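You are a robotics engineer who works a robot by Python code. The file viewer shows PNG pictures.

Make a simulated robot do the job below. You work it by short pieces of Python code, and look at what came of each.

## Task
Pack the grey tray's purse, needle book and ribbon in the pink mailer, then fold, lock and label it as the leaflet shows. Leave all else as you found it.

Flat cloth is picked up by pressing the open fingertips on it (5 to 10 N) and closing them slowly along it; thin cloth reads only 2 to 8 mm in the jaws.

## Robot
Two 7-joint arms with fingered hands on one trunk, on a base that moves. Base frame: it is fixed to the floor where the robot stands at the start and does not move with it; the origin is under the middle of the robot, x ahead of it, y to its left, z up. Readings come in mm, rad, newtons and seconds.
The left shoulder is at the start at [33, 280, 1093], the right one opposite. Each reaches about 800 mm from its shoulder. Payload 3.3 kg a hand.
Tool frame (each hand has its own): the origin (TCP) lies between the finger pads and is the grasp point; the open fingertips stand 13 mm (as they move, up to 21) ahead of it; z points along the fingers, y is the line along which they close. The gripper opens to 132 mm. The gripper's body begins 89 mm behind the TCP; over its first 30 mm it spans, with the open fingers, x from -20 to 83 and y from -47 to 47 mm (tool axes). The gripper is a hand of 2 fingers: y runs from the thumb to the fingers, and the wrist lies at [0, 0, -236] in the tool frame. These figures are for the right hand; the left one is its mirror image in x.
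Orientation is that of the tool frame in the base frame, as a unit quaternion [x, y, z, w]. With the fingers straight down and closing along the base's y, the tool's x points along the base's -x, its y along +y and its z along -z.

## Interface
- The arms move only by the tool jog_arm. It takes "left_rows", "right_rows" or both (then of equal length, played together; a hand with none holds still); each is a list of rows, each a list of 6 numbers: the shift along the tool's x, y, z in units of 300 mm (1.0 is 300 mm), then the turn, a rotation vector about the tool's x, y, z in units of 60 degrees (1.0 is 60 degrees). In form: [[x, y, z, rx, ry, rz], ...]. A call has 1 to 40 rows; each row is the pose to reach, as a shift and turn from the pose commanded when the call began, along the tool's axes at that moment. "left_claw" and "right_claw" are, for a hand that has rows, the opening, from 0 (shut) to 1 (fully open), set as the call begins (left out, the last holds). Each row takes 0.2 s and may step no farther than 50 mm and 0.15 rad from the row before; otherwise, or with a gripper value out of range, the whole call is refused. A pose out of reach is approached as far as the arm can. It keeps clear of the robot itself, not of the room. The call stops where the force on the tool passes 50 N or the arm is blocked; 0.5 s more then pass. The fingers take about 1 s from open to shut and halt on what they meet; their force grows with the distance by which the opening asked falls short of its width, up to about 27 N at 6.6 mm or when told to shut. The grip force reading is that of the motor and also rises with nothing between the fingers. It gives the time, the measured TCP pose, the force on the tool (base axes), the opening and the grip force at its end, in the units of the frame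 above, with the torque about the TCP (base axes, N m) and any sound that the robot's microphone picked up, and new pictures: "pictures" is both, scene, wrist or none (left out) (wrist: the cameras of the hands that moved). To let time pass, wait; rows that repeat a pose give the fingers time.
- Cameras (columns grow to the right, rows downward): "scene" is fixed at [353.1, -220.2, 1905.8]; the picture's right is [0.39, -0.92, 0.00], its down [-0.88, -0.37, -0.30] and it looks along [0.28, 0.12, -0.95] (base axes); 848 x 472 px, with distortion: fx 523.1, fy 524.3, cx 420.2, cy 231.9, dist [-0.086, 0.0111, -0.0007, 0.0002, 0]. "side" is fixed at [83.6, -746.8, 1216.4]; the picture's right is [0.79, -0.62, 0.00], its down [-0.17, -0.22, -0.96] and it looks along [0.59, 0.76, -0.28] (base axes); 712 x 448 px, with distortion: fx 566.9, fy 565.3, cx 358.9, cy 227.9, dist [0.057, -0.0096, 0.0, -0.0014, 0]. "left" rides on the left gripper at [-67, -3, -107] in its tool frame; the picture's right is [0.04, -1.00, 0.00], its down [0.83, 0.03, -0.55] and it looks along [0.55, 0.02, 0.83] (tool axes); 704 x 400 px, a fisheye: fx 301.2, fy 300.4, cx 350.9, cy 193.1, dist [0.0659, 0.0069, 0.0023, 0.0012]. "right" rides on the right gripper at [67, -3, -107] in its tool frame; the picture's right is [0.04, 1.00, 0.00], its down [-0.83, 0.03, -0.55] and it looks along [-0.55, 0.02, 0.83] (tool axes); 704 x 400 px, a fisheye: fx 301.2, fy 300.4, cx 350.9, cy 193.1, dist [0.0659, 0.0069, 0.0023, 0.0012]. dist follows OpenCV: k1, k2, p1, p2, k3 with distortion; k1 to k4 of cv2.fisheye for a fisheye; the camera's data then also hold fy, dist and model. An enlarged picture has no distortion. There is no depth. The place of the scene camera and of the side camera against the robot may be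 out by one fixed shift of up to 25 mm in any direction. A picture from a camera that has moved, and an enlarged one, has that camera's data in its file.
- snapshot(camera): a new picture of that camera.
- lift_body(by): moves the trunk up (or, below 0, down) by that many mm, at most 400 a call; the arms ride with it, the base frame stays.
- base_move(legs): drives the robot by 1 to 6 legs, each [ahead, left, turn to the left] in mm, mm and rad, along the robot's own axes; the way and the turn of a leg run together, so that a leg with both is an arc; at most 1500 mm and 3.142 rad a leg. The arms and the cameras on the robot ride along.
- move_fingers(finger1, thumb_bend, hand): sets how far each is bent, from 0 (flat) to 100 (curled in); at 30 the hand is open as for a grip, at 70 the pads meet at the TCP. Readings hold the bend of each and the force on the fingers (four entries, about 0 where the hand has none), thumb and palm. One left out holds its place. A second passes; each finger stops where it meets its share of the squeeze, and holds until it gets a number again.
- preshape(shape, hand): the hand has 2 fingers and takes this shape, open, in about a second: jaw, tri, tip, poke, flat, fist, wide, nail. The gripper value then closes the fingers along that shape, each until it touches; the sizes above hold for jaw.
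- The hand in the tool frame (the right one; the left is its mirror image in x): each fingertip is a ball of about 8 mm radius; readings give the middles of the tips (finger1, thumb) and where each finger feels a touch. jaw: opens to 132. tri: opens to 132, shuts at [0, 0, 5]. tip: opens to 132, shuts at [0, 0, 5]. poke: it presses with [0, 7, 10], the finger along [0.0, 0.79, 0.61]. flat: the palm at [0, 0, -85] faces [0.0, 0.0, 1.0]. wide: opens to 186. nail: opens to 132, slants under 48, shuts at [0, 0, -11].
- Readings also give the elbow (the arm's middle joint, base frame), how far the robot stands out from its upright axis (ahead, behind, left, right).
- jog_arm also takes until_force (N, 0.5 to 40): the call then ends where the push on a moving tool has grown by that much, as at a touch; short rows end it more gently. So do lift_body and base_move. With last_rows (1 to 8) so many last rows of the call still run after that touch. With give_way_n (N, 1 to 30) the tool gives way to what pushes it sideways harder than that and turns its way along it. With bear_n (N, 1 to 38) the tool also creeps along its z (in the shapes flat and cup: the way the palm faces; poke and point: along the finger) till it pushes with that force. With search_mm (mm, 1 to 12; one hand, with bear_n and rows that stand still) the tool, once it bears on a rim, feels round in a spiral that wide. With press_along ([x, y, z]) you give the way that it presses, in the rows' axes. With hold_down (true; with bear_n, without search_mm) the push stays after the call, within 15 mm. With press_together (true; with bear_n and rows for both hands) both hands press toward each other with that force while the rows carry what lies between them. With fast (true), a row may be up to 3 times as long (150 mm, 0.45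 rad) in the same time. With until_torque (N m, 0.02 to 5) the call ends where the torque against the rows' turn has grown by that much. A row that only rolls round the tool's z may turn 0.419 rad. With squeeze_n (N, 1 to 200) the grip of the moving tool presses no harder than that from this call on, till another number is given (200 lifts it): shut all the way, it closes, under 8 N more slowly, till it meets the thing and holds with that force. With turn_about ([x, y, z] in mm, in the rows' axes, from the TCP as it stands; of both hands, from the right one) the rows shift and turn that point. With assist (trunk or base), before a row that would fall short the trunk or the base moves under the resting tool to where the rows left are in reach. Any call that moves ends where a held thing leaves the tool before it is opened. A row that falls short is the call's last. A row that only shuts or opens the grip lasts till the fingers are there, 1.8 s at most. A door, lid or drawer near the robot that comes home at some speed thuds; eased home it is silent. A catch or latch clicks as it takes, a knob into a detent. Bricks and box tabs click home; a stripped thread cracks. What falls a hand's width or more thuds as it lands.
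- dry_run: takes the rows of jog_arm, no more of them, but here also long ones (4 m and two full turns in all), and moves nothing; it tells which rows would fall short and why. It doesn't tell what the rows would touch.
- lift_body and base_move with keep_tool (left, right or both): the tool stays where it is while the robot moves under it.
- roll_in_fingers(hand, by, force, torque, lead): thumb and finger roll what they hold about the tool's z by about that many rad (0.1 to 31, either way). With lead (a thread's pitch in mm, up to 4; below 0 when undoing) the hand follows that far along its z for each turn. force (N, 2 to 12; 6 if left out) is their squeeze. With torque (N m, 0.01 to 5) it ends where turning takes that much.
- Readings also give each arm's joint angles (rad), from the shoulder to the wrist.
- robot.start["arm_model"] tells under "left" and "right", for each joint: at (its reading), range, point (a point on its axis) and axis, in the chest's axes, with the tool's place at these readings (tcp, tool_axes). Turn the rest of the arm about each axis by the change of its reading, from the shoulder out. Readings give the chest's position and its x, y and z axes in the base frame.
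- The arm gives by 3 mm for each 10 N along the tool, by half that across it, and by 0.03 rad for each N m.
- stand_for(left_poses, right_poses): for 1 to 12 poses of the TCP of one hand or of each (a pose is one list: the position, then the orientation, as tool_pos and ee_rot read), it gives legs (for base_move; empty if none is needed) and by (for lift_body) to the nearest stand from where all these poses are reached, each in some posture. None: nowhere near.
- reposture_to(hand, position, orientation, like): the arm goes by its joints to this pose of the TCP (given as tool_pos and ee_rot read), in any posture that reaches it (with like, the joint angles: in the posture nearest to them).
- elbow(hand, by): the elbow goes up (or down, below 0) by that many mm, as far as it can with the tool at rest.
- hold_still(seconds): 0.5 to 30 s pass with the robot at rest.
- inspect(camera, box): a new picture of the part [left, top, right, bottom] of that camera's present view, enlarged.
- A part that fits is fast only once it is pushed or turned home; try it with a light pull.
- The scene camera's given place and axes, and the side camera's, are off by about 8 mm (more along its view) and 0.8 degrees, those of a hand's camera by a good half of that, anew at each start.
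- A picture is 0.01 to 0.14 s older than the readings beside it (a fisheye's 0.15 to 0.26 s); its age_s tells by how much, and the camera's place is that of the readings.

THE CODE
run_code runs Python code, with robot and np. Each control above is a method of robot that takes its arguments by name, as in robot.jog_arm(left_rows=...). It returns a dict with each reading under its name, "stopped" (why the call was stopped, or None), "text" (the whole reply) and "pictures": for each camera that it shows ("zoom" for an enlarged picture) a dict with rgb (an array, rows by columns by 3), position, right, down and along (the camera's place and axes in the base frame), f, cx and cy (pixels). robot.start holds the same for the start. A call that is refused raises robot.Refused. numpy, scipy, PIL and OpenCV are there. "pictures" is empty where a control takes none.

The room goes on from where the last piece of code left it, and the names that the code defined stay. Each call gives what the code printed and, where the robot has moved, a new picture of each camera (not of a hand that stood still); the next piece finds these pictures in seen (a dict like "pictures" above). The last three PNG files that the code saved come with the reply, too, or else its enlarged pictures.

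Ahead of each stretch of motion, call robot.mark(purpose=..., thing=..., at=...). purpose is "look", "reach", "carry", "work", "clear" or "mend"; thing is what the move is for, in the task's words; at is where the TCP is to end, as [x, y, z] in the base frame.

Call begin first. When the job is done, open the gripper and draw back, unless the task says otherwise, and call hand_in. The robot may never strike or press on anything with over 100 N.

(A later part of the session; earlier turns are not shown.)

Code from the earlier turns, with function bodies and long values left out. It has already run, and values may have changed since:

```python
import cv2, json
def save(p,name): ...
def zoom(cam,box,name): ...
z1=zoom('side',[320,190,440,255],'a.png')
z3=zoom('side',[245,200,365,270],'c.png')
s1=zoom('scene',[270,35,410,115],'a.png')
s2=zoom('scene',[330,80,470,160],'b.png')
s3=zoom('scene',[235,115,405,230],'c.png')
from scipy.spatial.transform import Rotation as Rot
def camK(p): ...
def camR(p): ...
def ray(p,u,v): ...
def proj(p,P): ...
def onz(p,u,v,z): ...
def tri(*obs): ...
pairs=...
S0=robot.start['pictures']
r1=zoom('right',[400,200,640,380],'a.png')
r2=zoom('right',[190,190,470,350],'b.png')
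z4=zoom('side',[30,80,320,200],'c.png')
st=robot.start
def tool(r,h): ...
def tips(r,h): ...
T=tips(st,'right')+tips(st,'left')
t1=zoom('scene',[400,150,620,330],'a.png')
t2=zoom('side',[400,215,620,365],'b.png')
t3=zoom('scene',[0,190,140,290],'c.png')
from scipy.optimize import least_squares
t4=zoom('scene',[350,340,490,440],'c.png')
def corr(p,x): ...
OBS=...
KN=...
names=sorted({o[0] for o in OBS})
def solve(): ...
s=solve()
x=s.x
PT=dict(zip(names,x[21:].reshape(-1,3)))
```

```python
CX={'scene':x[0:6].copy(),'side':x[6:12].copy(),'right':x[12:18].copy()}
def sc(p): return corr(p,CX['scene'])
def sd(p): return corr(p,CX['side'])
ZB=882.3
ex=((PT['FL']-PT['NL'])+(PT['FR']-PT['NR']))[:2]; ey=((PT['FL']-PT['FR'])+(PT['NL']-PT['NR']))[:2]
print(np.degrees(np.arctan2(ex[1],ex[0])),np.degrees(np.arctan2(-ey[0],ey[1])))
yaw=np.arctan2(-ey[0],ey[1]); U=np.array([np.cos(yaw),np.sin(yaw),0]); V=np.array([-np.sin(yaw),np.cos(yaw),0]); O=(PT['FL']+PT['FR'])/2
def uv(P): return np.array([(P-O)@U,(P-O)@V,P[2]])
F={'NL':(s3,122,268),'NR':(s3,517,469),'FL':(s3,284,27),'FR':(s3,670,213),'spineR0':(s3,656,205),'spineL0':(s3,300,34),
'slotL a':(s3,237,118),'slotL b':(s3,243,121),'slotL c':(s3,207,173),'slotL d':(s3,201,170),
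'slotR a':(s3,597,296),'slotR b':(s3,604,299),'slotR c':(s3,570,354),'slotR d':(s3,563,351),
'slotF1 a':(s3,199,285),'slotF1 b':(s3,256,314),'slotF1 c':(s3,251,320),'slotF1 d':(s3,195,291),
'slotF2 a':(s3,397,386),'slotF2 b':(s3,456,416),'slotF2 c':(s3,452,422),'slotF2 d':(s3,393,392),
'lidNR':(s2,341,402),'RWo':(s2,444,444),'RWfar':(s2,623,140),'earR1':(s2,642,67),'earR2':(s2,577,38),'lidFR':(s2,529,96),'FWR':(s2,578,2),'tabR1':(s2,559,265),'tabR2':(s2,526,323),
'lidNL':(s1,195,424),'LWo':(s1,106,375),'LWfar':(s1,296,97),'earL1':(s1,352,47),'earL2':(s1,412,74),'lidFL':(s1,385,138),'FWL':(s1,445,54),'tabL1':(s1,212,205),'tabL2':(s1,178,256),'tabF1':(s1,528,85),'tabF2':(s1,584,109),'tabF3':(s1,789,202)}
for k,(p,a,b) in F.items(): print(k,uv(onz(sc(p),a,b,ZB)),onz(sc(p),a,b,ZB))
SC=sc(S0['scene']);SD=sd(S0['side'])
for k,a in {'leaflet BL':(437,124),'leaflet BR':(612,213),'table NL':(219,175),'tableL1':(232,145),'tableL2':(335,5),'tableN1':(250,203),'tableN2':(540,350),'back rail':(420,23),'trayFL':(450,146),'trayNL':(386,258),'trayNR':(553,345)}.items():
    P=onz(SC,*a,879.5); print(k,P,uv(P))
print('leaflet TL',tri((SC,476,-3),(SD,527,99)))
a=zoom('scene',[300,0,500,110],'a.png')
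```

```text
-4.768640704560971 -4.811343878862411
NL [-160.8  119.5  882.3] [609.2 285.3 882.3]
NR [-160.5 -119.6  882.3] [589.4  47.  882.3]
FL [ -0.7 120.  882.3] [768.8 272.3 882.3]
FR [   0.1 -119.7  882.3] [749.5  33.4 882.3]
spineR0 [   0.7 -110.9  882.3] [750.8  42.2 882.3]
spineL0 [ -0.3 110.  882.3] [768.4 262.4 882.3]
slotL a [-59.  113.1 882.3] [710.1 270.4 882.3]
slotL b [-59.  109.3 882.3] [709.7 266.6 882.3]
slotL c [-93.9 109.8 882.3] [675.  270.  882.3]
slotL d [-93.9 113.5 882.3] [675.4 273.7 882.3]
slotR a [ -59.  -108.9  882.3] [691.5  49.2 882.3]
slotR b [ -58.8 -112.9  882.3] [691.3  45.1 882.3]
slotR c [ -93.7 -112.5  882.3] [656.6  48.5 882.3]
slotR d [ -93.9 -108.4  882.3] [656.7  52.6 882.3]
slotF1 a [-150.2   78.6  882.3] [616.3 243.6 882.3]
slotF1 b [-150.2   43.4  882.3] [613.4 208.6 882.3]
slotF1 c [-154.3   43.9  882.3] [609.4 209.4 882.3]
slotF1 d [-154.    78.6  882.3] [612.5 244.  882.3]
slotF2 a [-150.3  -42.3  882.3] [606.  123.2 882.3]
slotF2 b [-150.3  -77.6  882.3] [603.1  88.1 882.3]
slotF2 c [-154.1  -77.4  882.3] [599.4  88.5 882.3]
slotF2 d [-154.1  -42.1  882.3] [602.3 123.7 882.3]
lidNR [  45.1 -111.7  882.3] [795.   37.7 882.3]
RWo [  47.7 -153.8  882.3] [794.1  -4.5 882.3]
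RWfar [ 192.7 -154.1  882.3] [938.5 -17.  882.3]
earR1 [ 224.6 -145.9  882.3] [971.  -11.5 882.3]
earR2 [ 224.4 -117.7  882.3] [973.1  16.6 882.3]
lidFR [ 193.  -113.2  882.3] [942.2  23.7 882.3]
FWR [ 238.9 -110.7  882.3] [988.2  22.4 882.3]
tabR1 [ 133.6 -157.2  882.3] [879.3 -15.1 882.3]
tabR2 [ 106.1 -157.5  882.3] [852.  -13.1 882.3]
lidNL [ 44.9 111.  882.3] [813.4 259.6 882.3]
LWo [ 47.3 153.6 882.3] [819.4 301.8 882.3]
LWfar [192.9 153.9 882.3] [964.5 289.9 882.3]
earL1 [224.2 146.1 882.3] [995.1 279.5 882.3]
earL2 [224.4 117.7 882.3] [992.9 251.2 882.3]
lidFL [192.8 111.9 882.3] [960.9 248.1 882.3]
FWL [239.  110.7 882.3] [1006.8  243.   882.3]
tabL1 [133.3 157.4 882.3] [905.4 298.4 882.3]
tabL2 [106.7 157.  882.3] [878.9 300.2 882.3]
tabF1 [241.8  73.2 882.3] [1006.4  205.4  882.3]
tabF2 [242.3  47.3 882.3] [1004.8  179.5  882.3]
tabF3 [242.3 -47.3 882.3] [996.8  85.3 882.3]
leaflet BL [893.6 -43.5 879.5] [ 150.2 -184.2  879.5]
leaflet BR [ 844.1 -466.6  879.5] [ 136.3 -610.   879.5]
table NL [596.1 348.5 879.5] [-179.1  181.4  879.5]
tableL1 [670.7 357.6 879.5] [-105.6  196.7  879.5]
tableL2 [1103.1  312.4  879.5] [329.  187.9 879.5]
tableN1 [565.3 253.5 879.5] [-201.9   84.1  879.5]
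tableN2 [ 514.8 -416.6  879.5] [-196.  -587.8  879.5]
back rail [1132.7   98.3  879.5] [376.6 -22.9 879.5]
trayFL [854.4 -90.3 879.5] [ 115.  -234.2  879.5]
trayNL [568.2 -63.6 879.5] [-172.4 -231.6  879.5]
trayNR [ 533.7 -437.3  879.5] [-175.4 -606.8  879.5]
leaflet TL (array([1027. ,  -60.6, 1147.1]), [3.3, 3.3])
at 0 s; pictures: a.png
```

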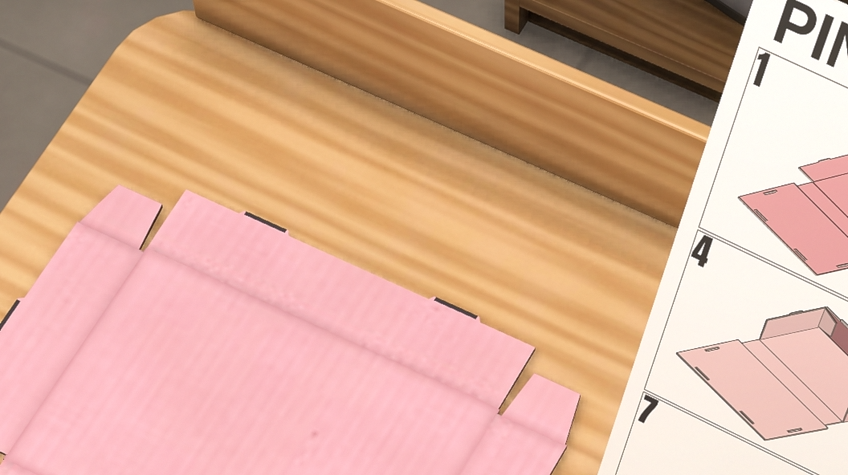

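```python
for k,a in {'cab corner':(181,120),'cab2':(258,17),'basket':(100,190),'basket2':(40,260),'shelf foot':(505,371),'shelf footL':(303,262),'door':(640,212)}.items(): print(k,onz(SC,*a,0))
for z in (200,300,400): print('base front',z,onz(SC,280,375,z),onz(SC,345,392,z),onz(SC,236,440,z))
RC=corr(S0['right'],CX['right'])
for z in (100,200,300,400): print('base front (right cam)',z,onz(RC,430,13,z),onz(RC,480,14,z),onz(RC,370,4,z))
def Rz(a): return Rot.from_rotvec([0,0,a]).as_matrix()
def Rv(ax,deg): return Rot.from_rotvec(np.array(ax,float)/np.linalg.norm(ax)*np.radians(deg)).as_matrix()
RD=np.array([[-1,0,0],[0,1,0],[0,0,-1.]])
def q(R): return Rot.from_matrix(R).as_quat().tolist()
for X in (700,800,900,1000):
  for tilt in (0,20,40):
    R=Rv([0,1,0],-tilt)@RD
    r=robot.stand_for(left_poses=[[X,280,890]+q(R)])
    print(X,tilt,{k:v for k,v in r.items() if k in('legs','by')} if r else None)
print(r)
a=zoom('side',[250,130,330,200],'a.png')
b=zoom('side',[185,110,265,175],'b.png')
c=zoom('right',[480,140,590,270],'c.png')
```

```text
cab corner [ 965.6 1119.4    0. ]
cab2 [1554.7 1069.6   -0. ]
basket [ 560.2 1271.3   -0. ]
basket2 [ 211.  1340.1    0. ]
shelf foot [ 540.5 -481.7    0. ]
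shelf footL [620.1 362.5   0. ]
door [1315.1 -769.3    0. ]
base front 200 [227.3 203.6 200. ] [262.6 -10.7 200. ] [ -7.1 242.4 200. ]
base front 300 [234.2 178.3 300. ] [267.4 -23.6 300. ] [ 13.5 214.8 300. ]
base front 400 [241.1 153.  400. ] [272.3 -36.4 400. ] [ 34.  187.2 400. ]
base front (right cam) 100 [254.5  44.1 100. ] [232.3 228.8 100. ] [ 241.7 -166.9  100. ]
base front (right cam) 200 [256.7  19.7 200. ] [236.4 188.  200. ] [ 245.  -172.4  200. ]
base front (right cam) 300 [258.8  -4.6 300. ] [240.6 147.2 300. ] [ 248.3 -178.   300. ]
base front (right cam) 400 [261.  -28.9 400. ] [244.7 106.4 400. ] [ 251.6 -183.5  400. ]
700 0 {'legs': [[225.0, -75.0, 0.0]], 'by': 0.0}
700 20 {'legs': [[150.0, 0.0, 0.0]], 'by': 0.0}
700 40 {'legs': [[75.0, 0.0, 0.0]], 'by': 0.0}
800 0 {'legs': [[225.0, 0.0, 0.0], [0.0, 0.0, -0.524]], 'by': 0.0}
800 20 {'legs': [[225.0, 0.0, 0.0], [0.0, 0.0, -0.262]], 'by': 0.0}
800 40 {'legs': [[225.0, 0.0, 0.0]], 'by': 0.0}
900 0 {'legs': [[225.0, 0.0, 0.0], [0.0, 0.0, -1.047]], 'by': 0.0}
900 20 {'legs': [[225.0, 0.0, 0.0], [0.0, 0.0, -0.524]], 'by': 0.0}
900 40 {'legs': [[225.0, 0.0, 0.0], [0.0, 0.0, -0.262]], 'by': 0.0}
1000 0 {'legs': [[300.0, 375.0, 0.0], [0.0, 0.0, -1.571]], 'by': 0.0}
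1000 20 {'legs': [[225.0, 75.0, 0.0], [0.0, 0.0, -1.047]], 'by': 0.0}
1000 40 {'legs': [[225.0, 75.0, 0.0], [0.0, 0.0, -0.524]], 'by': -100.0}
{'stopped': None, 'text': 'legs: [[225.0, 75.0, 0.0], [0.0, 0.0, -0.524]]\nby: -100.0', 'legs': [[225.0, 75.0, 0.0], [0.0, 0.0, -0.524]], 'by': -100.0, 'pictures': {}}
at 0 s; pictures: scene, side, a.png, b.png, c.png
```

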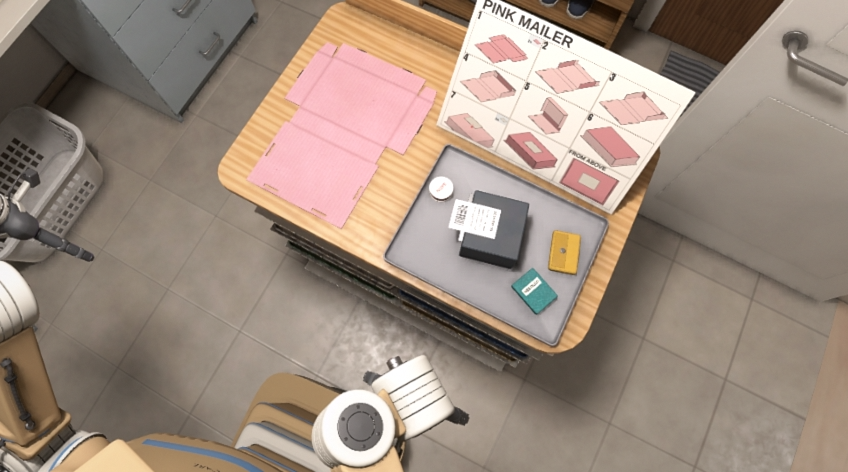

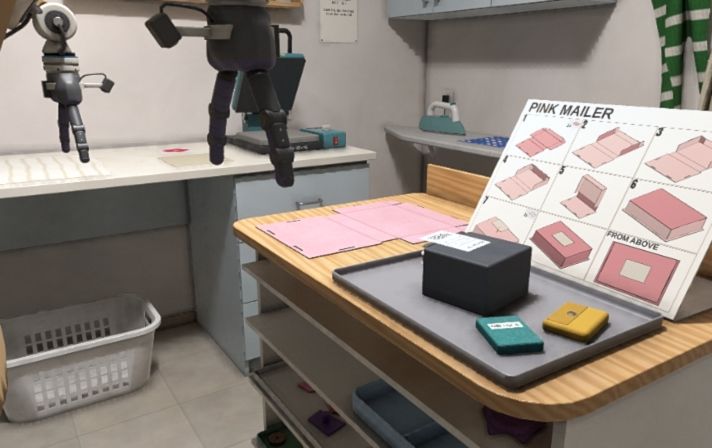

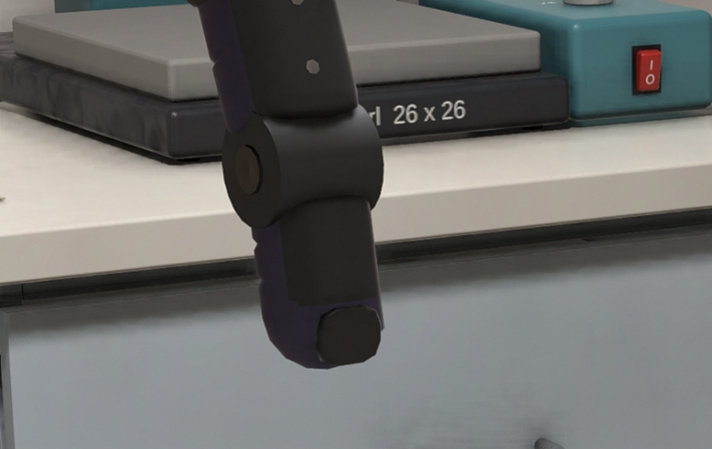

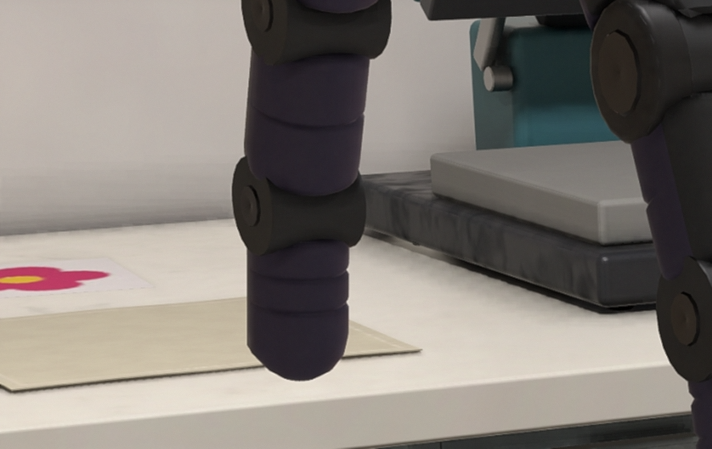

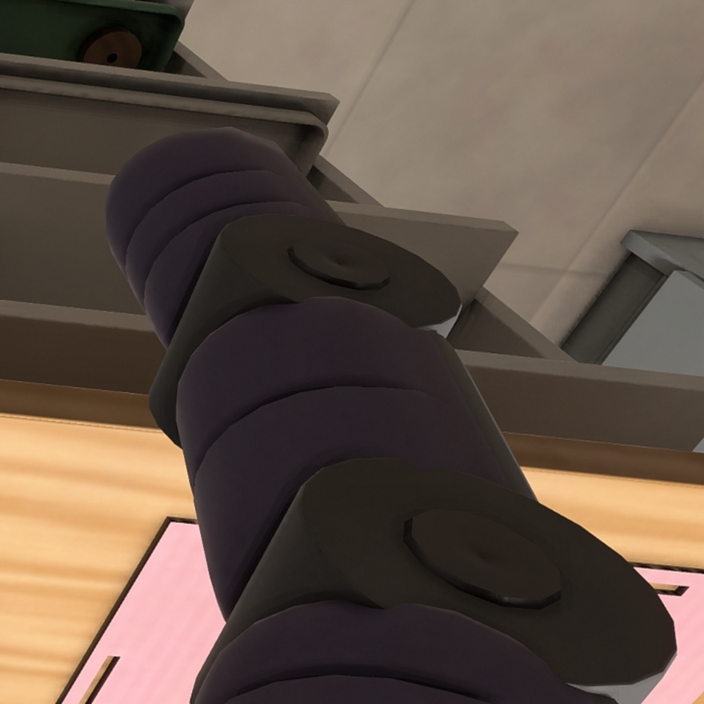

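```python
T1=sc(t1);T2=sd(t2);R2=corr(r2,CX['right'])
a=zoom('scene',[500,220,600,320],'a.png'); A=sc(a)
b=zoom('side',[465,290,625,365],'b.png'); B=sd(b)
c=zoom('scene',[415,165,515,250],'c.png'); C=sc(c)
print('ribbon top',tri((T1,241,99),(R2,534,427)))
AM=robot.start['arm_model']
def fk(h,qq,full=False):
    m=AM[h]; R=np.eye(3); t=np.zeros(3); axs=[];pts=[]
    for i in range(7):
        a_=np.array(m['axis'][i]);a_=a_/np.linalg.norm(a_);p_=np.array(m['point'][i])
        axs.append(R@a_);pts.append(R@p_+t)
        Ri=Rot.from_rotvec(a_*(qq[i]-m['at'][i])).as_matrix()
        t=t+R@(p_-Ri@p_); R=R@Ri
    P=R@np.array(m['tcp'])+t; Rt=R@np.array(m['tool_axes']).T
    return (P,Rt,axs,pts) if full else (P,Rt)
CH=np.array(st['chest position']);CR=np.array(st['chest axes']).T
for h in('left','right'):
    P,Rt=fk(h,st[h+'_joint angles']); print(CH+CR@P, np.round(CR@Rt,3).tolist())
    P,Rt,ax,pt=fk(h,np.zeros(7),True); print('zero',P,[p.round(0).tolist() for p in pt],[np.round(p,2).tolist() for p in ax])
```

```text
ribbon top (array([ 747.9, -112. ,  902.4]), [0.1, 0.1])
[ 324.7  478.  1042.9] [[-1.0, 0.001, 0.002], [0.001, 1.0, 0.001], [-0.002, 0.001, -1.0]]
zero [  19.1  280.3 -795.4] [[16.0, 213.0, 1.0], [16.0, 280.0, 1.0], [17.0, 280.0, -86.0], [46.0, 280.0, -290.0], [18.0, 280.0, -488.0], [18.0, 280.0, -559.0], [18.0, 280.0, -614.0]] [[0.0, -1.0, -0.0], [1.0, 0.0, 0.0], [-0.0, -0.0, 1.0], [0.0, -1.0, -0.0], [1.0, 0.0, 0.0], [0.0, -1.0, -0.0], [-0.0, -0.0, 1.0]]
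[ 338.4 -226.1 1118.8] [[-1.0, 0.001, 0.003], [0.001, 1.0, 0.0], [-0.003, 0.0, -1.0]]
zero [  18.9 -280.3 -795.8] [[16.0, -215.0, 1.0], [16.0, -281.0, 1.0], [17.0, -281.0, -87.0], [46.0, -281.0, -291.0], [18.0, -281.0, -489.0], [18.0, -280.0, -559.0], [18.0, -280.0, -614.0]] [[0.0, -1.0, -0.0], [-1.0, 0.0, -0.0], [0.0, 0.0, -1.0], [-0.0, -1.0, -0.0], [-1.0, 0.0, -0.0], [-0.0, -1.0, -0.0], [0.0, 0.0, -1.0]]
at 0 s; pictures: a.png, b.png, c.png
```

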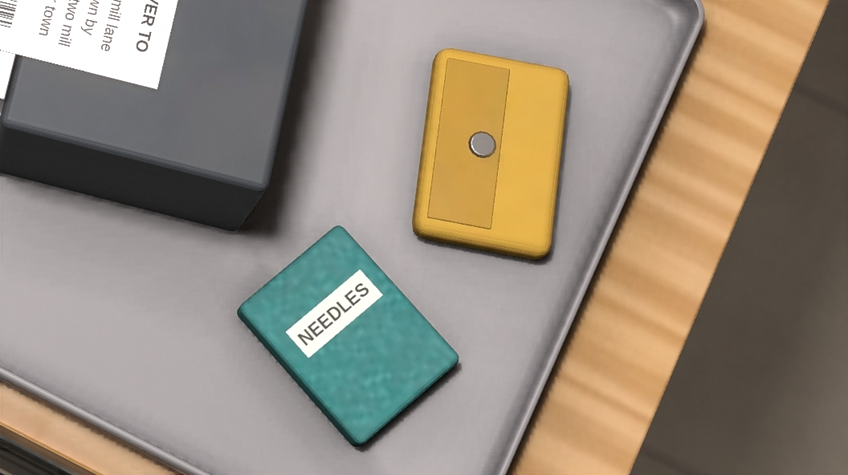

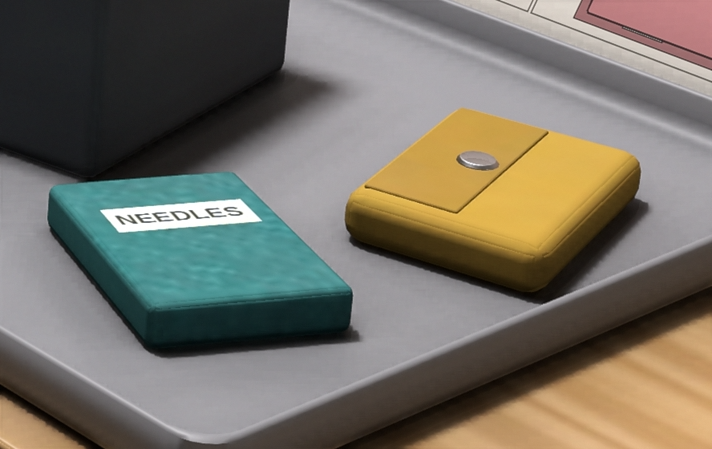

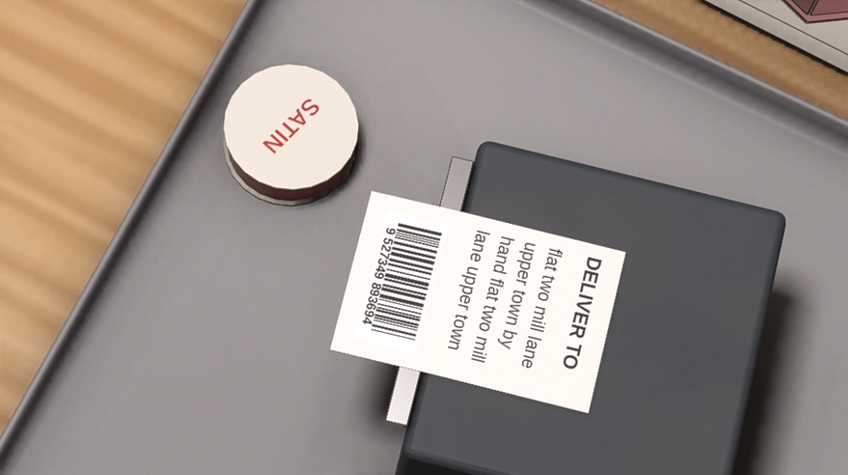

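```python
nb=[tri((A,*p1),(B,*p2)) for p1,p2 in [((340,223),(234,171)),((235,312),(48,186)),((360,446),(146,309)),((462,358),(354,291))]]
print(nb)
NB=np.array([onz(A,*p,898.5) for p in [(340,223),(235,312),(360,447),(462,358)]])
print(NB,NB.mean(0),np.linalg.norm(NB[0]-NB[1]),np.linalg.norm(NB[1]-NB[2]),np.degrees(np.arctan2(*(NB[0]+NB[3]-NB[1]-NB[2])[1::-1])))
print('nb bottom',onz(B,150,349,0)[:0],[ (z,proj(B,[*NB[2][:2],z])[0]) for z in (880,883,886,898.5)])
print('flap',[tri((A,*p1),(B,*p2)) for p1,p2 in [((448,58),(464,108)),((510,69),(549,129)),((492,229),(457,212)),((428,217),(364,187))]])
PU=np.array([onz(A,*p,894) for p in [(434,46),(571,69),(551,260),(411,234)]])
print(PU,PU.mean(0),np.linalg.norm(PU[0]-PU[1]),np.linalg.norm(PU[1]-PU[2]),np.degrees(np.arctan2(*(PU[0]+PU[3]-PU[1]-PU[2])[1::-1])))
print('ribbon',onz(C,291,127,902.4),np.linalg.norm(onz(C,224,127,902.4)-onz(C,358,127,902.4)), [(z,proj(C,onz(C,291,189,902.4)*[1,1,0]+[0,0,z])) for z in (880,884)])
LB=np.array([onz(C,*p,960.3) for p in [(372,191),(626,251),(589,413),(330,349)]]);print('label',LB,LB.mean(0))
print('disp',[onz(T1,*p,959) for p in [(331,107),(472,139),(443,290),(294,250)]],[onz(C,*p,956) for p in [(452,156),(473,161),(406,425),(386,420)]])
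print('tray rim',[onz(T1,*p,897) for p in [(684,185),(90,283),(250,0),(565,470)]])
```

```text
[(array([ 660.6, -346.1,  898.3]), [0.2, 0.2]), (array([ 608.2, -319. ,  898.1]), [1.2, 1.2]), (array([ 573.9, -384.5,  898.2]), [0.5, 0.5]), (array([ 625.3, -411.9,  898.4]), [0.4, 0.4])]
[[ 660.7 -346.2  898.5]
 [ 607.2 -318.1  898.5]
 [ 573.9 -385.   898.5]
 [ 625.6 -412.2  898.5]] [ 616.8 -365.4  898.5] 60.4048380467521 74.69877302676515 -27.73581401930699
nb bottom [] [(880, array([144.2, 371.3])), (883, array([145. , 361.1])), (886, array([145.9, 350.9])), (898.5, array([149.4, 308.2]))]
flap [(array([ 747.3, -365.1,  901.7]), [0.2, 0.2]), (array([ 752.3, -390.9,  902.8]), [0.2, 0.2]), (array([ 681.8, -405.7,  902.2]), [0.3, 0.3]), (array([ 676.5, -379.2,  901.3]), [0.3, 0.3])]
[[ 753.1 -358.6  894. ]
 [ 766.2 -416.9  894. ]
 [ 681.5 -434.7  894. ]
 [ 669.2 -376.2  894. ]] [ 717.5 -396.6  894. ] 59.769946177453626 86.50715150962569 102.30318845527148
ribbon [ 746.7 -112.5  902.4] 50.125698595731635 [(880, array([[288.6, 210.1]])), (884, array([[289. , 206.3]]))]
label [[ 712.4 -154.5  960.3]
 [ 726.  -244.2  960.3]
 [ 665.8 -252.8  960.3]
 [ 652.7 -162.6  960.3]] [ 689.2 -203.5  960.3]
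disp [array([ 745.9, -183.9,  959. ]), array([ 762.8, -290.6,  959. ]), array([ 644.2, -309.7,  959. ]), array([ 630.4, -199.2,  959. ])] [array([ 737.4, -175.3,  956. ]), array([ 738.5, -182.8,  956. ]), array([ 638.8, -196.5,  956. ]), array([ 637.8, -189.5,  956. ])]
tray rim [array([ 818.1, -461.6,  897. ]), array([563.1, -61.7, 897. ]), array([834.5, -85.2, 897. ]), array([ 568.9, -444.2,  897. ])]
at 0 s; pictures: none, as the robot has not moved
```

```python
S=dict(robot.start)
def rowto(h,P,R,base=None):
    p0,R0=base if base is not None else tool(S,h)
    return list(R0.T@(np.array(P,float)-p0)/300)+list(Rot.from_matrix(R0.T@R).as_rotvec()/(np.pi/3))
for X in (540,580,620,660,700,760,820):
    r=robot.dry_run(left_rows=[rowto('left',[X,280,890],RD)])
    print(X,r['text'])
print(r.keys())
```

```text
540 every row is in reach
left fingertips at the last pose, as now bent (base frame): [[540.0, 353.0, 887.0], [540.0, 204.0, 887.0]]
580 left hand would fall short: row 1 (row 1: joint 3 at its end (1 is at the shoulder); short by 64.0 mm and 0.0 rad; another posture of the arm reaches the last pose; with assist the robot looks for a place from which the rows are in reach)
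left fingertips at the last pose, as now bent (base frame): [[580.0, 353.0, 888.0], [580.0, 204.0, 888.0]]
620 left hand would fall short: row 1 (row 1: joint 3 at its end (1 is at the shoulder); short by 124.0 mm and 0.0 rad; no clear posture reaches the last pose from here; it does with the base 100.0 mm ahead and 0.0 to the left; it does with the tool turned by [0.367, -0.367, 0.0] rad about the base axes; with assist the robot looks for a place from which the rows are in reach)
left fingertips at the last pose, as now bent (base frame): [[620.0, 353.0, 888.0], [620.0, 204.0, 888.0]]
660 left hand would fall short: row 1 (row 1: joint 3 at its end (1 is at the shoulder); short by 177.0 mm and 0.0 rad; no clear posture reaches the last pose from here; it does with the base 141.0 mm ahead and -141.0 to the left; it does with the tool turned by [0.0, -0.524, 0.0] rad about the base axes; with assist the robot looks for a place from which the rows are in reach)
left fingertips at the last pose, as now bent (base frame): [[660.0, 353.0, 888.0], [660.0, 204.0, 888.0]]
700 left hand would fall short: row 1 (row 1: joint 3 at its end (1 is at the shoulder); short by 227.0 mm and 0.0 rad; no clear posture reaches the last pose from here; it does with the base 200.0 mm ahead and 0.0 to the left; with assist the robot looks for a place from which the rows are in reach)
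left fingertips at the last pose, as now bent (base frame): [[700.0, 353.0, 888.0], [700.0, 204.0, 888.0]]
760 left hand would fall short: row 1 (row 1: joint 3 at its end (1 is at the shoulder); short by 297.0 mm and 0.0 rad; no clear posture reaches the last pose from here; it does with the base 300.0 mm ahead and 0.0 to the left and the trunk moved by -150.0; with assist the robot looks for a place from which the rows are in reach)
left fingertips at the last pose, as now bent (base frame): [[760.0, 353.0, 888.0], [760.0, 204.0, 888.0]]
820 left hand would fall short: row 1 (row 1: joint 3 at its end (1 is at the shoulder); short by 359.0 mm and 0.0 rad; no clear posture reaches the last pose from here; it does with the base 300.0 mm ahead and 0.0 to the left; with assist the robot looks for a place from which the rows are in reach)
left fingertips at the last pose, as now bent (base frame): [[820.0, 353.0, 888.0], [820.0, 204.0, 888.0]]
dict_keys(['stopped', 'text', 'left hand would fall short', 'left fingertips at the last pose, as now bent (base frame)', 'pictures'])
at 0 s; pictures: scene, side
```

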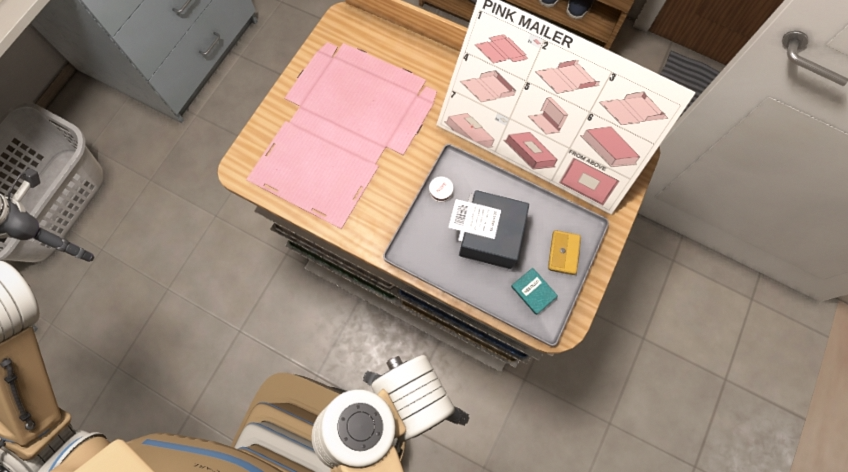

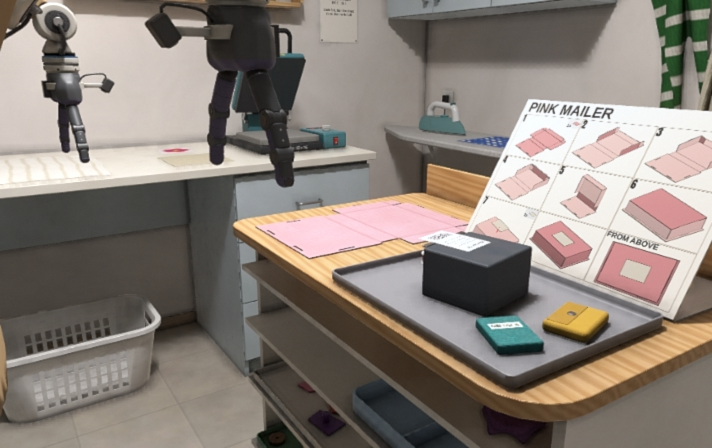

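```python
def _rod(a,t):
    K=np.array([[0,-a[2],a[1]],[a[2],0,-a[0]],[-a[1],a[0],0]]); return np.eye(3)+np.sin(t)*K+(1-np.cos(t))*K@K
_M={h:(np.array([np.array(a)/np.linalg.norm(a) for a in AM[h]['axis']]),np.array(AM[h]['point']),np.array(AM[h]['at']),np.array(AM[h]['tcp']),np.array(AM[h]['tool_axes']).T,np.array(AM[h]['range'])) for h in('left','right')}
def fkj(h,qq):
    ax,pt,at,tcp,ta,rg=_M[h];R=np.eye(3);t=np.zeros(3);A=[];Pp=[]
    for i in range(7):
        A.append(R@ax[i]);Pp.append(R@pt[i]+t);Ri=_rod(ax[i],qq[i]-at[i]);t=t+R@(pt[i]-Ri@pt[i]);R=R@Ri
    P=R@tcp+t;A=np.array(A);Pp=np.array(Pp)
    return P,R@ta,np.vstack([np.cross(A,P-Pp).T/300,A.T]),Pp
def ik(h,P,R,q0,it=60,k=0.05):
    rg=_M[h][5];qq=np.array(q0,float)
    for n in range(it):
        p,r,J,pp=fkj(h,qq);e=np.r_[(P-p)/300,Rot.from_matrix(R@r.T).as_rotvec()]
        lo=qq-rg[:,0];hi=rg[:,1]-qq
        g=np.exp(-lo/0.2)-np.exp(-hi/0.2)
        w=np.ones(7)
        for _ in range(2):
            Jw=J*w;Ji=(Jw.T@np.linalg.inv(Jw@Jw.T+1e-4*np.eye(6)))*w[:,None]
            dq=Ji@e+(np.eye(7)-Ji@J)@(g*w)*(k*4 if n<it-8 else 0)
            bad=((qq+dq<rg[:,0])|(qq+dq>rg[:,1]))&(np.minimum(lo,hi)<1e-6)
            if not bad.any():break
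            w[bad]=0
        m=np.abs(dq).max()
        if m>0.3:dq*=0.3/m
        qq=np.clip(qq+dq,rg[:,0],rg[:,1])
    p,r,J,pp=fkj(h,qq);err=np.linalg.norm(P-p)+100*Rot.from_matrix(R@r.T).magnitude()
    return qq,err,np.minimum(qq-rg[:,0],rg[:,1]-qq).min(),pp
def W(u,v,z): return np.array([O[0],O[1],0])+u*U+v*V+np.array([0,0,z])
RB=np.stack([U,V,[0,0,1]],1)
def chest(stand,lift=0):
    Rb=Rz(stand[2]); return np.array([stand[0],stand[1],0])+Rb@np.array([19.1,0.7,1092.2+lift]),Rb@np.array(st['chest axes']).T
SEEDS={'left':[st['left_joint angles'],[0.8,0.3,0,1.2,0,-1.5,0],[1.5,1.0,1.0,1.2,1.2,0,0],[0.8,0.3,0,1.2,0,-1.5,2.5],[0.8,0.3,0,1.2,0,-1.5,-2.5],[2.5,0,1.7,1.6,1.4,0.9,1.6]],
       'right':[st['right_joint angles'],[0.8,0.3,0,1.2,0,-1.5,0],[1.5,1.0,-1.0,1.2,-1.2,0,0],[0.8,0.3,0,1.2,0,-1.5,2.5],[0.8,0.3,0,1.2,0,-1.5,-2.5],[2.9,0.2,-2.3,1.5,-1.4,1.2,-2.2]]}
def sols(h,P,R,stand,lift=0,show=True,tag=''):
    c,cr=chest(stand,lift);out=[]
    for s_ in SEEDS[h]:
        qq,err,m,pp=ik(h,cr.T@(np.array(P)-c),cr.T@R,s_)
        if err<1 and not any(np.abs(qq-o[0]).max()<0.3 for o in out): out.append((qq,m,c+cr@pp[3]))
    if show: print(tag,h,[(np.round(o[0],2).tolist(),round(o[1],2),int(o[2][2])) for o in out])
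    return out
def down(closing_deg,tilt=0,tilt_about=None):
    R=Rz(np.radians(closing_deg-90))@RD
    if tilt: R=Rv(R[:,1] if tilt_about is None else tilt_about,-tilt)@R
    return R
ST1=(*W(-487,-120,0)[:2],yaw);print(ST1)
for lift in (0,120,220):
  for tilt in (0,20):
    print('lift',lift,'tilt',tilt)
    sols('right',[717,-397,905],down(102,tilt),ST1,lift,tag='purse')
    sols('right',W(-75,-60,905),down(102,tilt),ST1,lift,tag='place')
    sols('right',W(-75,20,905),down(120,tilt),ST1,lift,tag='place2')
```

```text
(np.float64(264.05606536931964), np.float64(73.99351920630562), np.float64(-0.08397379213182428))
lift 0 tilt 0
purse right [([2.16, 0.48, -2.46, 0.93, -1.36, 0.73, 0.02], np.float64(0.11), 1205)]
place right []
place2 right []
lift 0 tilt 20
purse right [([2.26, 0.98, -2.15, 1.54, -1.19, 0.26, 0.27], np.float64(0.28), 1185)]
place right [([2.25, -0.32, -1.91, 1.44, -1.07, 0.3, 1.53], np.float64(0.08), 1239)]
place2 right []
lift 120 tilt 0
purse right [([1.87, 0.6, -2.25, 0.99, -1.21, 0.46, 0.12], np.float64(0.26), 1254)]
place right []
place2 right []
lift 120 tilt 20
purse right [([1.84, 1.04, -1.99, 1.54, -0.99, 0.04, 0.22], np.float64(0.47), 1235), ([0.72, 0.03, 0.65, 1.63, -0.23, -1.98, -2.25], np.float64(0.03), 996)]
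place right [([1.84, -0.34, -1.92, 1.37, -1.15, -0.07, 1.43], np.float64(0.07), 1256), ([0.67, -0.34, -0.89, 1.52, 0.23, -1.88, -1.13], np.float64(0.06), 1003)]
place2 right []
lift 220 tilt 0
purse right [([1.58, 0.54, -2.14, 0.77, -1.09, 0.38, 0.05], np.float64(0.38), 1281), ([0.84, 0.25, 0.45, 0.89, -0.89, -1.77, -1.47], np.float64(0.24), 1131), ([1.15, 0.11, 0.39, 0.44, 1.36, -1.27, 2.79], np.float64(0.1), 1201), ([0.75, 0.21, 0.23, 1.08, 0.06, -1.79, -2.23], np.float64(0.21), 1109)]
place right []
place2 right []
lift 220 tilt 20
purse right [([1.51, 0.98, -1.92, 1.38, -0.77, -0.03, 0.12], np.float64(0.65), 1280), ([0.64, 0.05, 0.83, 1.37, -0.84, -1.67, -1.81], np.float64(0.34), 1078), ([1.24, 1.0, -1.44, 1.34, -0.97, -0.15, -0.05], np.float64(0.5), 1245), ([0.71, 0.09, 0.34, 1.23, 1.29, -1.65, 2.8], np.float64(0.18), 1097), ([0.58, 0.02, 0.65, 1.46, -0.14, -1.67, -2.35], np.float64(0.34), 1069)]
place right [([1.41, -0.32, -1.81, 1.12, -1.18, -0.43, 1.12], np.float64(0.08), 1247), ([0.57, -0.28, -0.8, 1.32, -0.42, -1.57, -0.59], np.float64(0.12), 1082), ([0.54, -0.29, -0.92, 1.34, 0.16, -1.58, -1.06], np.float64(0.11), 1077)]
place2 right []
at 0 s; pictures: none, as the robot has not moved
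```

```python
def so(h,P,R,stand,lift,tag):
    o=sols(h,P,R,stand,lift,show=False); print(tag,h,[(np.round(a[0],2).tolist(),float(round(a[1],2)),int(a[2][2])) for a in o[:3]])
for lift in (100,180):
  for v0 in (-520,-570):
    ST1=(*W(-490,v0,0)[:2],yaw);print('lift',lift,v0,np.round(ST1,2))
    for t in (0,20): so('right',[717,-397,905],down(102,t),ST1,lift,f'purse t{t}')
    so('left',[617,-365,905],down(152),ST1,lift,'nb152')
    so('left',[617,-365,905],down(-28),ST1,lift,'nb-28')
    so('left',[617,-365,905],down(-28,20,[0.47,0.88,0]),ST1,lift,'nb-28 t')
  ST2=(*W(-490,0,0)[:2],yaw)
  so('right',W(-75,-65,905),down(95,20),ST2,lift,'place purse')
  so('left',W(-75,50,905),down(-5),ST2,lift,'place nb')
  so('right',[747,-112,905],down(0,0),ST2,lift,'ribbon 0')
  so('right',[747,-112,905],down(180,0),ST2,lift,'ribbon 180')
  so('right',[747,-112,905],down(130,20),ST2,lift,'ribbon 130')
print(uv(np.array([717,-397,0])),uv(np.array([617,-365,0])),uv(np.array([747,-112,0])))
```

```text
lift 100 -520 [ 227.5 -324.4   -0.1]
purse t0 right []
purse t20 right [([1.9, -0.06, -2.01, 1.38, -1.03, 0.03, 1.19], 0.34, 1256), ([0.74, -0.27, -0.53, 1.51, 0.12, -1.88, -1.38], 0.13, 990), ([0.78, -0.23, -0.65, 1.48, 0.44, -1.89, -1.57], 0.12, 995)]
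nb152 left []
nb-28 left []
nb-28 t left []
lift 100 -570 [ 223.3 -374.2   -0.1]
purse t0 right []
purse t20 right [([1.86, -0.24, -1.98, 1.15, -1.08, 0.07, 1.15], 0.17, 1242), ([0.79, -0.36, -0.57, 1.34, 0.04, -1.8, -1.22], 0.04, 1009), ([0.82, -0.35, -0.68, 1.32, 0.39, -1.81, -1.47], 0.05, 1013)]
nb152 left []
nb-28 left []
nb-28 t left []
place purse right [([2.03, 0.01, -2.05, 1.86, -1.04, -0.1, 1.66], 0.41, 1290)]
place nb left []
ribbon 0 right [([1.94, 0.3, -2.21, 1.18, -1.16, 0.47, 2.37], 0.3, 1261)]
ribbon 180 right [([1.95, 0.3, -2.23, 1.19, -1.15, 0.48, -0.77], 0.32, 1262)]
ribbon 130 right [([1.89, 0.73, -2.01, 1.61, -0.95, 0.14, 0.14], 0.52, 1239)]
lift 180 -520 [ 227.5 -324.4   -0.1]
purse t0 right [([1.08, -0.37, -0.16, 0.58, -0.73, -1.65, -0.74], 0.04, 1151), ([0.94, -0.39, -0.28, 0.8, -0.1, -1.74, -1.29], 0.01, 1123)]
purse t20 right [([1.65, -0.07, -1.97, 1.24, -1.02, -0.17, 1.04], 0.33, 1264), ([0.63, -0.24, -0.41, 1.37, -0.47, -1.64, -0.93], 0.16, 1050), ([0.63, -0.23, -0.61, 1.38, 0.3, -1.65, -1.51], 0.17, 1047)]
nb152 left [([0.6, -0.4, -0.55, 1.33, -0.04, -1.99, -2.84], 0.0, 1058)]
nb-28 left [([0.65, -0.36, -0.72, 1.31, 0.35, -1.99, 0.05], 0.01, 1061)]
nb-28 t left [([0.45, -0.16, -0.85, 1.72, 0.17, -1.79, 0.31], 0.22, 1016), ([0.41, -0.2, -0.72, 1.73, -0.15, -1.79, 0.49], 0.2, 1014), ([0.54, -0.13, -1.02, 1.7, 0.61, -1.81, 0.06], 0.2, 1024)]
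lift 180 -570 [ 223.3 -374.2   -0.1]
purse t0 right []
purse t20 right [([1.59, -0.24, -1.91, 0.99, -1.07, -0.15, 0.97], 0.16, 1250), ([0.75, -0.3, -0.51, 1.16, -0.57, -1.56, -0.7], 0.1, 1076), ([0.69, -0.32, -0.63, 1.22, 0.09, -1.58, -1.25], 0.08, 1066)]
nb152 left []
nb-28 left []
nb-28 t left [([0.38, -0.07, -0.75, 1.87, 0.17, -1.83, 0.2], 0.18, 1003), ([0.48, -0.01, -0.93, 1.85, 0.58, -1.84, -0.0], 0.16, 1012)]
place purse right [([1.74, 0.01, -2.06, 1.74, -1.06, -0.32, 1.54], 0.4, 1290), ([0.41, -0.08, -0.64, 1.82, -0.07, -1.83, -1.02], 0.18, 1007), ([0.49, -0.01, -0.83, 1.81, 0.35, -1.84, -1.24], 0.17, 1014)]
place nb left []
ribbon 0 right [([1.72, 0.29, -2.14, 1.06, -1.12, 0.33, 2.3], 0.35, 1280), ([0.75, -0.01, -0.06, 1.28, 0.07, -1.97, -0.1], 0.04, 1063), ([0.76, -0.06, 0.11, 1.27, -0.31, -1.97, 0.16], 0.03, 1066)]
ribbon 180 right [([1.73, 0.29, -2.16, 1.07, -1.1, 0.34, -0.82], 0.36, 1282), ([0.8, 0.06, -0.33, 1.21, 0.69, -2.0, 2.62], 0.01, 1074), ([0.81, -0.11, 0.31, 1.19, -0.74, -2.0, -2.69], 0.01, 1076)]
ribbon 130 right [([1.65, 0.71, -1.96, 1.51, -0.84, 0.03, 0.04], 0.6, 1265), ([0.63, -0.23, 0.53, 1.56, -0.46, -1.87, -2.31], 0.14, 1042), ([0.67, 0.07, -0.19, 1.42, 1.22, -1.97, 2.94], 0.04, 1048)]
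[   3.9 -551.3    0. ] [ -98.5 -527.8    0. ] [   9.8 -264.8    0. ]
at 0 s; pictures: none, as the robot has not moved
```

```python
def s0(h,P,R,stand,lift,seed=None):
    c,cr=chest(stand,lift)
    qq,err,m,pp=ik(h,cr.T@(np.array(P)-c),cr.T@R,SEEDS[h][0] if seed is None else seed,it=50)
    return (qq,m) if err<1 else (qq,-err/100)
def lean(closing,toward,t):
    R=down(closing); ax=np.cross([0,0,1],[np.cos(np.radians(toward)),np.sin(np.radians(toward)),0])
    return Rv(ax,t)@R
def fm(o): return f"{o[1]:.2f}"
for lift in (100,200):
  for v0 in (-440,-490,-540,-590):
    ST1=(*W(-490,v0,0)[:2],yaw);print('lift',lift,v0)
    print('  L purse c12',[fm(s0('left',[717,-397,905],lean(12,102,t),ST1,lift)) for t in (15,25,35)],'c192',[fm(s0('left',[717,-397,905],lean(192,102,t),ST1,lift)) for t in (15,25,35)],
     'L nb c62',[fm(s0('left',[617,-365,905],lean(62,152,t),ST1,lift)) for t in (15,25,35)],
     'R nb c152',[fm(s0('right',[617,-365,905],lean(152,-118,t),ST1,lift)) for t in (0,15,30)],'R purse',[fm(s0('right',[717,-397,905],lean(102,192,t),ST1,lift)) for t in (15,25)])
```

```text
lift 100 -440
  L purse c12 ['-2.31', '-1.35', '-0.81'] c192 ['-2.30', '-1.35', '-0.71'] L nb c62 ['-1.69', '-3.57', '-5.22'] R nb c152 ['0.42', '0.55', '0.45'] R purse ['0.46', '0.49']
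lift 100 -490
  L purse c12 ['-1.01', '-0.71', '-1.74'] c192 ['-1.01', '-0.76', '-1.83'] L nb c62 ['-2.92', '-3.18', '-4.66'] R nb c152 ['0.26', '0.54', '0.52'] R purse ['0.38', '0.47']
lift 100 -540
  L purse c12 ['-0.61', '-2.86', '-0.46'] c192 ['-0.34', '-1.72', '-1.65'] L nb c62 ['-1.73', '-1.69', '-2.30'] R nb c152 ['0.08', '0.38', '0.62'] R purse ['0.21', '0.31']
lift 100 -590
  L purse c12 ['-0.89', '-1.81', '-0.23'] c192 ['-2.22', '-1.72', '-0.23'] L nb c62 ['-1.38', '-1.32', '-2.35'] R nb c152 ['-0.75', '0.21', '0.45'] R purse ['0.00', '0.15']
lift 200 -440
  L purse c12 ['-2.59', '-0.42', '-0.56'] c192 ['-2.59', '-0.42', '-0.82'] L nb c62 ['-3.05', '-3.24', '-5.07'] R nb c152 ['0.40', '0.56', '0.62'] R purse ['0.49', '0.57']
lift 200 -490
  L purse c12 ['-1.12', '-0.40', '-0.18'] c192 ['-1.11', '-0.40', '-0.33'] L nb c62 ['-1.91', '-1.84', '-6.20'] R nb c152 ['0.24', '0.52', '0.62'] R purse ['0.37', '0.48']
lift 200 -540
  L purse c12 ['-0.05', '-0.73', '-1.57'] c192 ['-0.04', '-0.73', '-1.57'] L nb c62 ['-1.55', '-1.59', '-2.03'] R nb c152 ['0.05', '0.36', '0.61'] R purse ['0.18', '0.31']
lift 200 -590
  L purse c12 ['-0.78', '-0.33', '-0.12'] c192 ['-2.15', '-1.66', '-0.12'] L nb c62 ['-1.30', '-1.26', '-1.96'] R nb c152 ['-0.58', '0.19', '0.44'] R purse ['0.04', '0.14']
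at 0 s; pictures: none, as the robot has not moved
```

```python
def s1_(h,P,R,stand,lift):
    sg=1 if h=='left' else -1
    best=None
    for j7 in (-1.6,1.2):
        o=s0(h,P,R,stand,lift,seed=[1.8,0.1,2.0*sg,1.4,1.0*sg,0,j7*sg])
        if best is None or o[1]>best[1]: best=o
    return best
def fm(o): return f"{o[1]:.2f}({o[0][6]:.1f})"
for lift in (100,200):
  for v0 in (-490,-540,-590,-640):
    ST1=(*W(-490,v0,0)[:2],yaw);print('lift',lift,v0)
    print('  L purse c12',[fm(s1_('left',[717,-397,905],lean(12,102,t),ST1,lift)) for t in (25,35)],'c192',[fm(s1_('left',[717,-397,905],lean(192,102,t),ST1,lift)) for t in (25,35)],
     'L nb c62',[fm(s1_('left',[617,-365,905],lean(62,152,t),ST1,lift)) for t in (15,25,35)])
```

```text
lift 100 -490
  L purse c12 ['-0.67(-0.8)', '-0.49(-1.5)'] c192 ['-0.74(2.3)', '-0.49(1.6)'] L nb c62 ['-3.69(-0.9)', '-3.18(-2.5)', '-4.47(-2.3)']
lift 100 -540
  L purse c12 ['-1.58(-1.8)', '-1.65(-2.1)'] c192 ['-0.40(1.6)', '-1.65(1.1)'] L nb c62 ['-1.71(-1.2)', '-1.69(-2.4)', '-2.99(-2.5)']
lift 100 -590
  L purse c12 ['-0.55(-1.9)', '-1.57(-2.2)'] c192 ['-0.55(1.2)', '-0.23(1.1)'] L nb c62 ['-1.38(-1.4)', '-1.32(-2.3)', '-1.68(-2.7)']
lift 100 -640
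  L purse c12 ['-1.18(-2.2)', '0.00(-2.2)'] c192 ['-1.15(0.9)', '0.00(0.9)'] L nb c62 ['-1.07(-1.8)', '-0.96(-2.2)', '-0.79(-2.6)']
lift 200 -490
  L purse c12 ['-0.73(-0.8)', '-1.45(-1.9)'] c192 ['-0.39(2.1)', '-0.18(2.0)'] L nb c62 ['-2.59(0.4)', '-2.62(-1.5)', '-2.32(-2.8)']
lift 200 -540
  L purse c12 ['-0.30(-1.6)', '-1.57(-2.1)'] c192 ['-0.26(2.3)', '-0.32(1.2)'] L nb c62 ['-2.47(-1.4)', '-1.59(-1.9)', '-2.52(-3.0)']
lift 200 -590
  L purse c12 ['-0.33(-1.9)', '-0.94(-2.2)'] c192 ['-0.33(1.2)', '-0.12(1.1)'] L nb c62 ['-2.21(-1.6)', '-1.26(-2.1)', '-1.42(-2.7)']
lift 200 -640
  L purse c12 ['-0.64(-2.2)', '0.00(-2.2)'] c192 ['-0.63(1.0)', '0.00(1.0)'] L nb c62 ['-1.02(-1.7)', '-0.93(-2.1)', '-0.76(-2.5)']
at 0 s; pictures: none, as the robot has not moved
```

```python
def s1_(h,P,R,stand,lift):
    best=None
    for j7 in (-1.4,1.2):
        o=s0(h,P,R,stand,lift,seed=[1.8,0.1,-2.0,1.4,-1.0,0,j7])
        if best is None or o[1]>best[1]: best=o
    return best
for lift in (100,200):
  for v0 in (-440,-490,-540):
    ST1=(*W(-490,v0,0)[:2],yaw);print('lift',lift,v0)
    print('  L purse c12',[fm(s1_('left',[717,-397,905],lean(12,102,t),ST1,lift)) for t in (25,35)],'c192',[fm(s1_('left',[717,-397,905],lean(192,102,t),ST1,lift)) for t in (25,35)],
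     'L nb c62',[fm(s1_('left',[617,-365,905],lean(62,152,t),ST1,lift)) for t in (15,25,35)],'c242',[fm(s1_('left',[617,-365,905],lean(242,152,t),ST1,lift)) for t in (25,)], 'L nb c-28',[fm(s1_('left',[617,-365,905],lean(c_,62,t),ST1,lift)) for t in (15,30) for c_ in (-28,152)])
```

```text
lift 100 -440
  L purse c12 ['0.03(-2.8)', '0.24(2.7)'] c192 ['0.04(0.1)', '0.28(-0.2)'] L nb c62 ['0.00(-2.0)', '0.05(2.1)', '0.15(2.4)'] c242 ['0.04(1.5)'] L nb c-28 ['0.05(2.6)', '0.05(-0.4)', '0.28(2.5)', '0.28(-0.6)']
lift 100 -490
  L purse c12 ['0.23(2.8)', '0.28(2.7)'] c192 ['0.27(-0.1)', '0.47(-0.1)'] L nb c62 ['0.15(-1.7)', '0.18(-1.6)', '0.20(2.3)'] c242 ['0.19(1.5)'] L nb c-28 ['0.26(2.6)', '0.25(-0.4)', '0.46(2.5)', '0.46(-0.6)']
lift 100 -540
  L purse c12 ['0.18(2.8)', '0.24(2.8)'] c192 ['0.45(-0.1)', '0.61(0.0)'] L nb c62 ['0.30(-1.7)', '0.33(-1.6)', '0.30(-1.4)'] c242 ['0.33(1.6)'] L nb c-28 ['0.37(2.6)', '0.42(-0.5)', '0.48(2.5)', '0.57(-0.5)']
lift 200 -440
  L purse c12 ['-0.07(-3.0)', '0.17(2.5)'] c192 ['-0.42(0.1)', '0.19(-0.4)'] L nb c62 ['0.00(-2.4)', '0.13(2.4)', '0.28(2.5)'] c242 ['0.08(1.1)'] L nb c-28 ['-0.27(2.6)', '-0.29(-0.5)', '0.19(2.3)', '0.20(-0.6)']
lift 200 -490
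  L purse c12 ['0.17(2.6)', '0.39(2.5)'] c192 ['0.19(-0.1)', '0.40(-0.4)'] L nb c62 ['0.14(-1.9)', '0.23(2.4)', '0.43(2.5)'] c242 ['0.22(1.3)'] L nb c-28 ['0.21(2.4)', '0.21(-0.6)', '0.40(2.3)', '0.39(-0.8)']
lift 200 -540
  L purse c12 ['0.38(2.6)', '0.47(2.5)'] c192 ['0.40(-0.3)', '0.57(-0.4)'] L nb c62 ['0.30(-1.9)', '0.35(-1.8)', '0.52(2.5)'] c242 ['0.36(1.3)'] L nb c-28 ['0.40(2.5)', '0.39(-0.6)', '0.52(2.3)', '0.56(-0.8)']
at 0 s; pictures: none, as the robot has not moved
```

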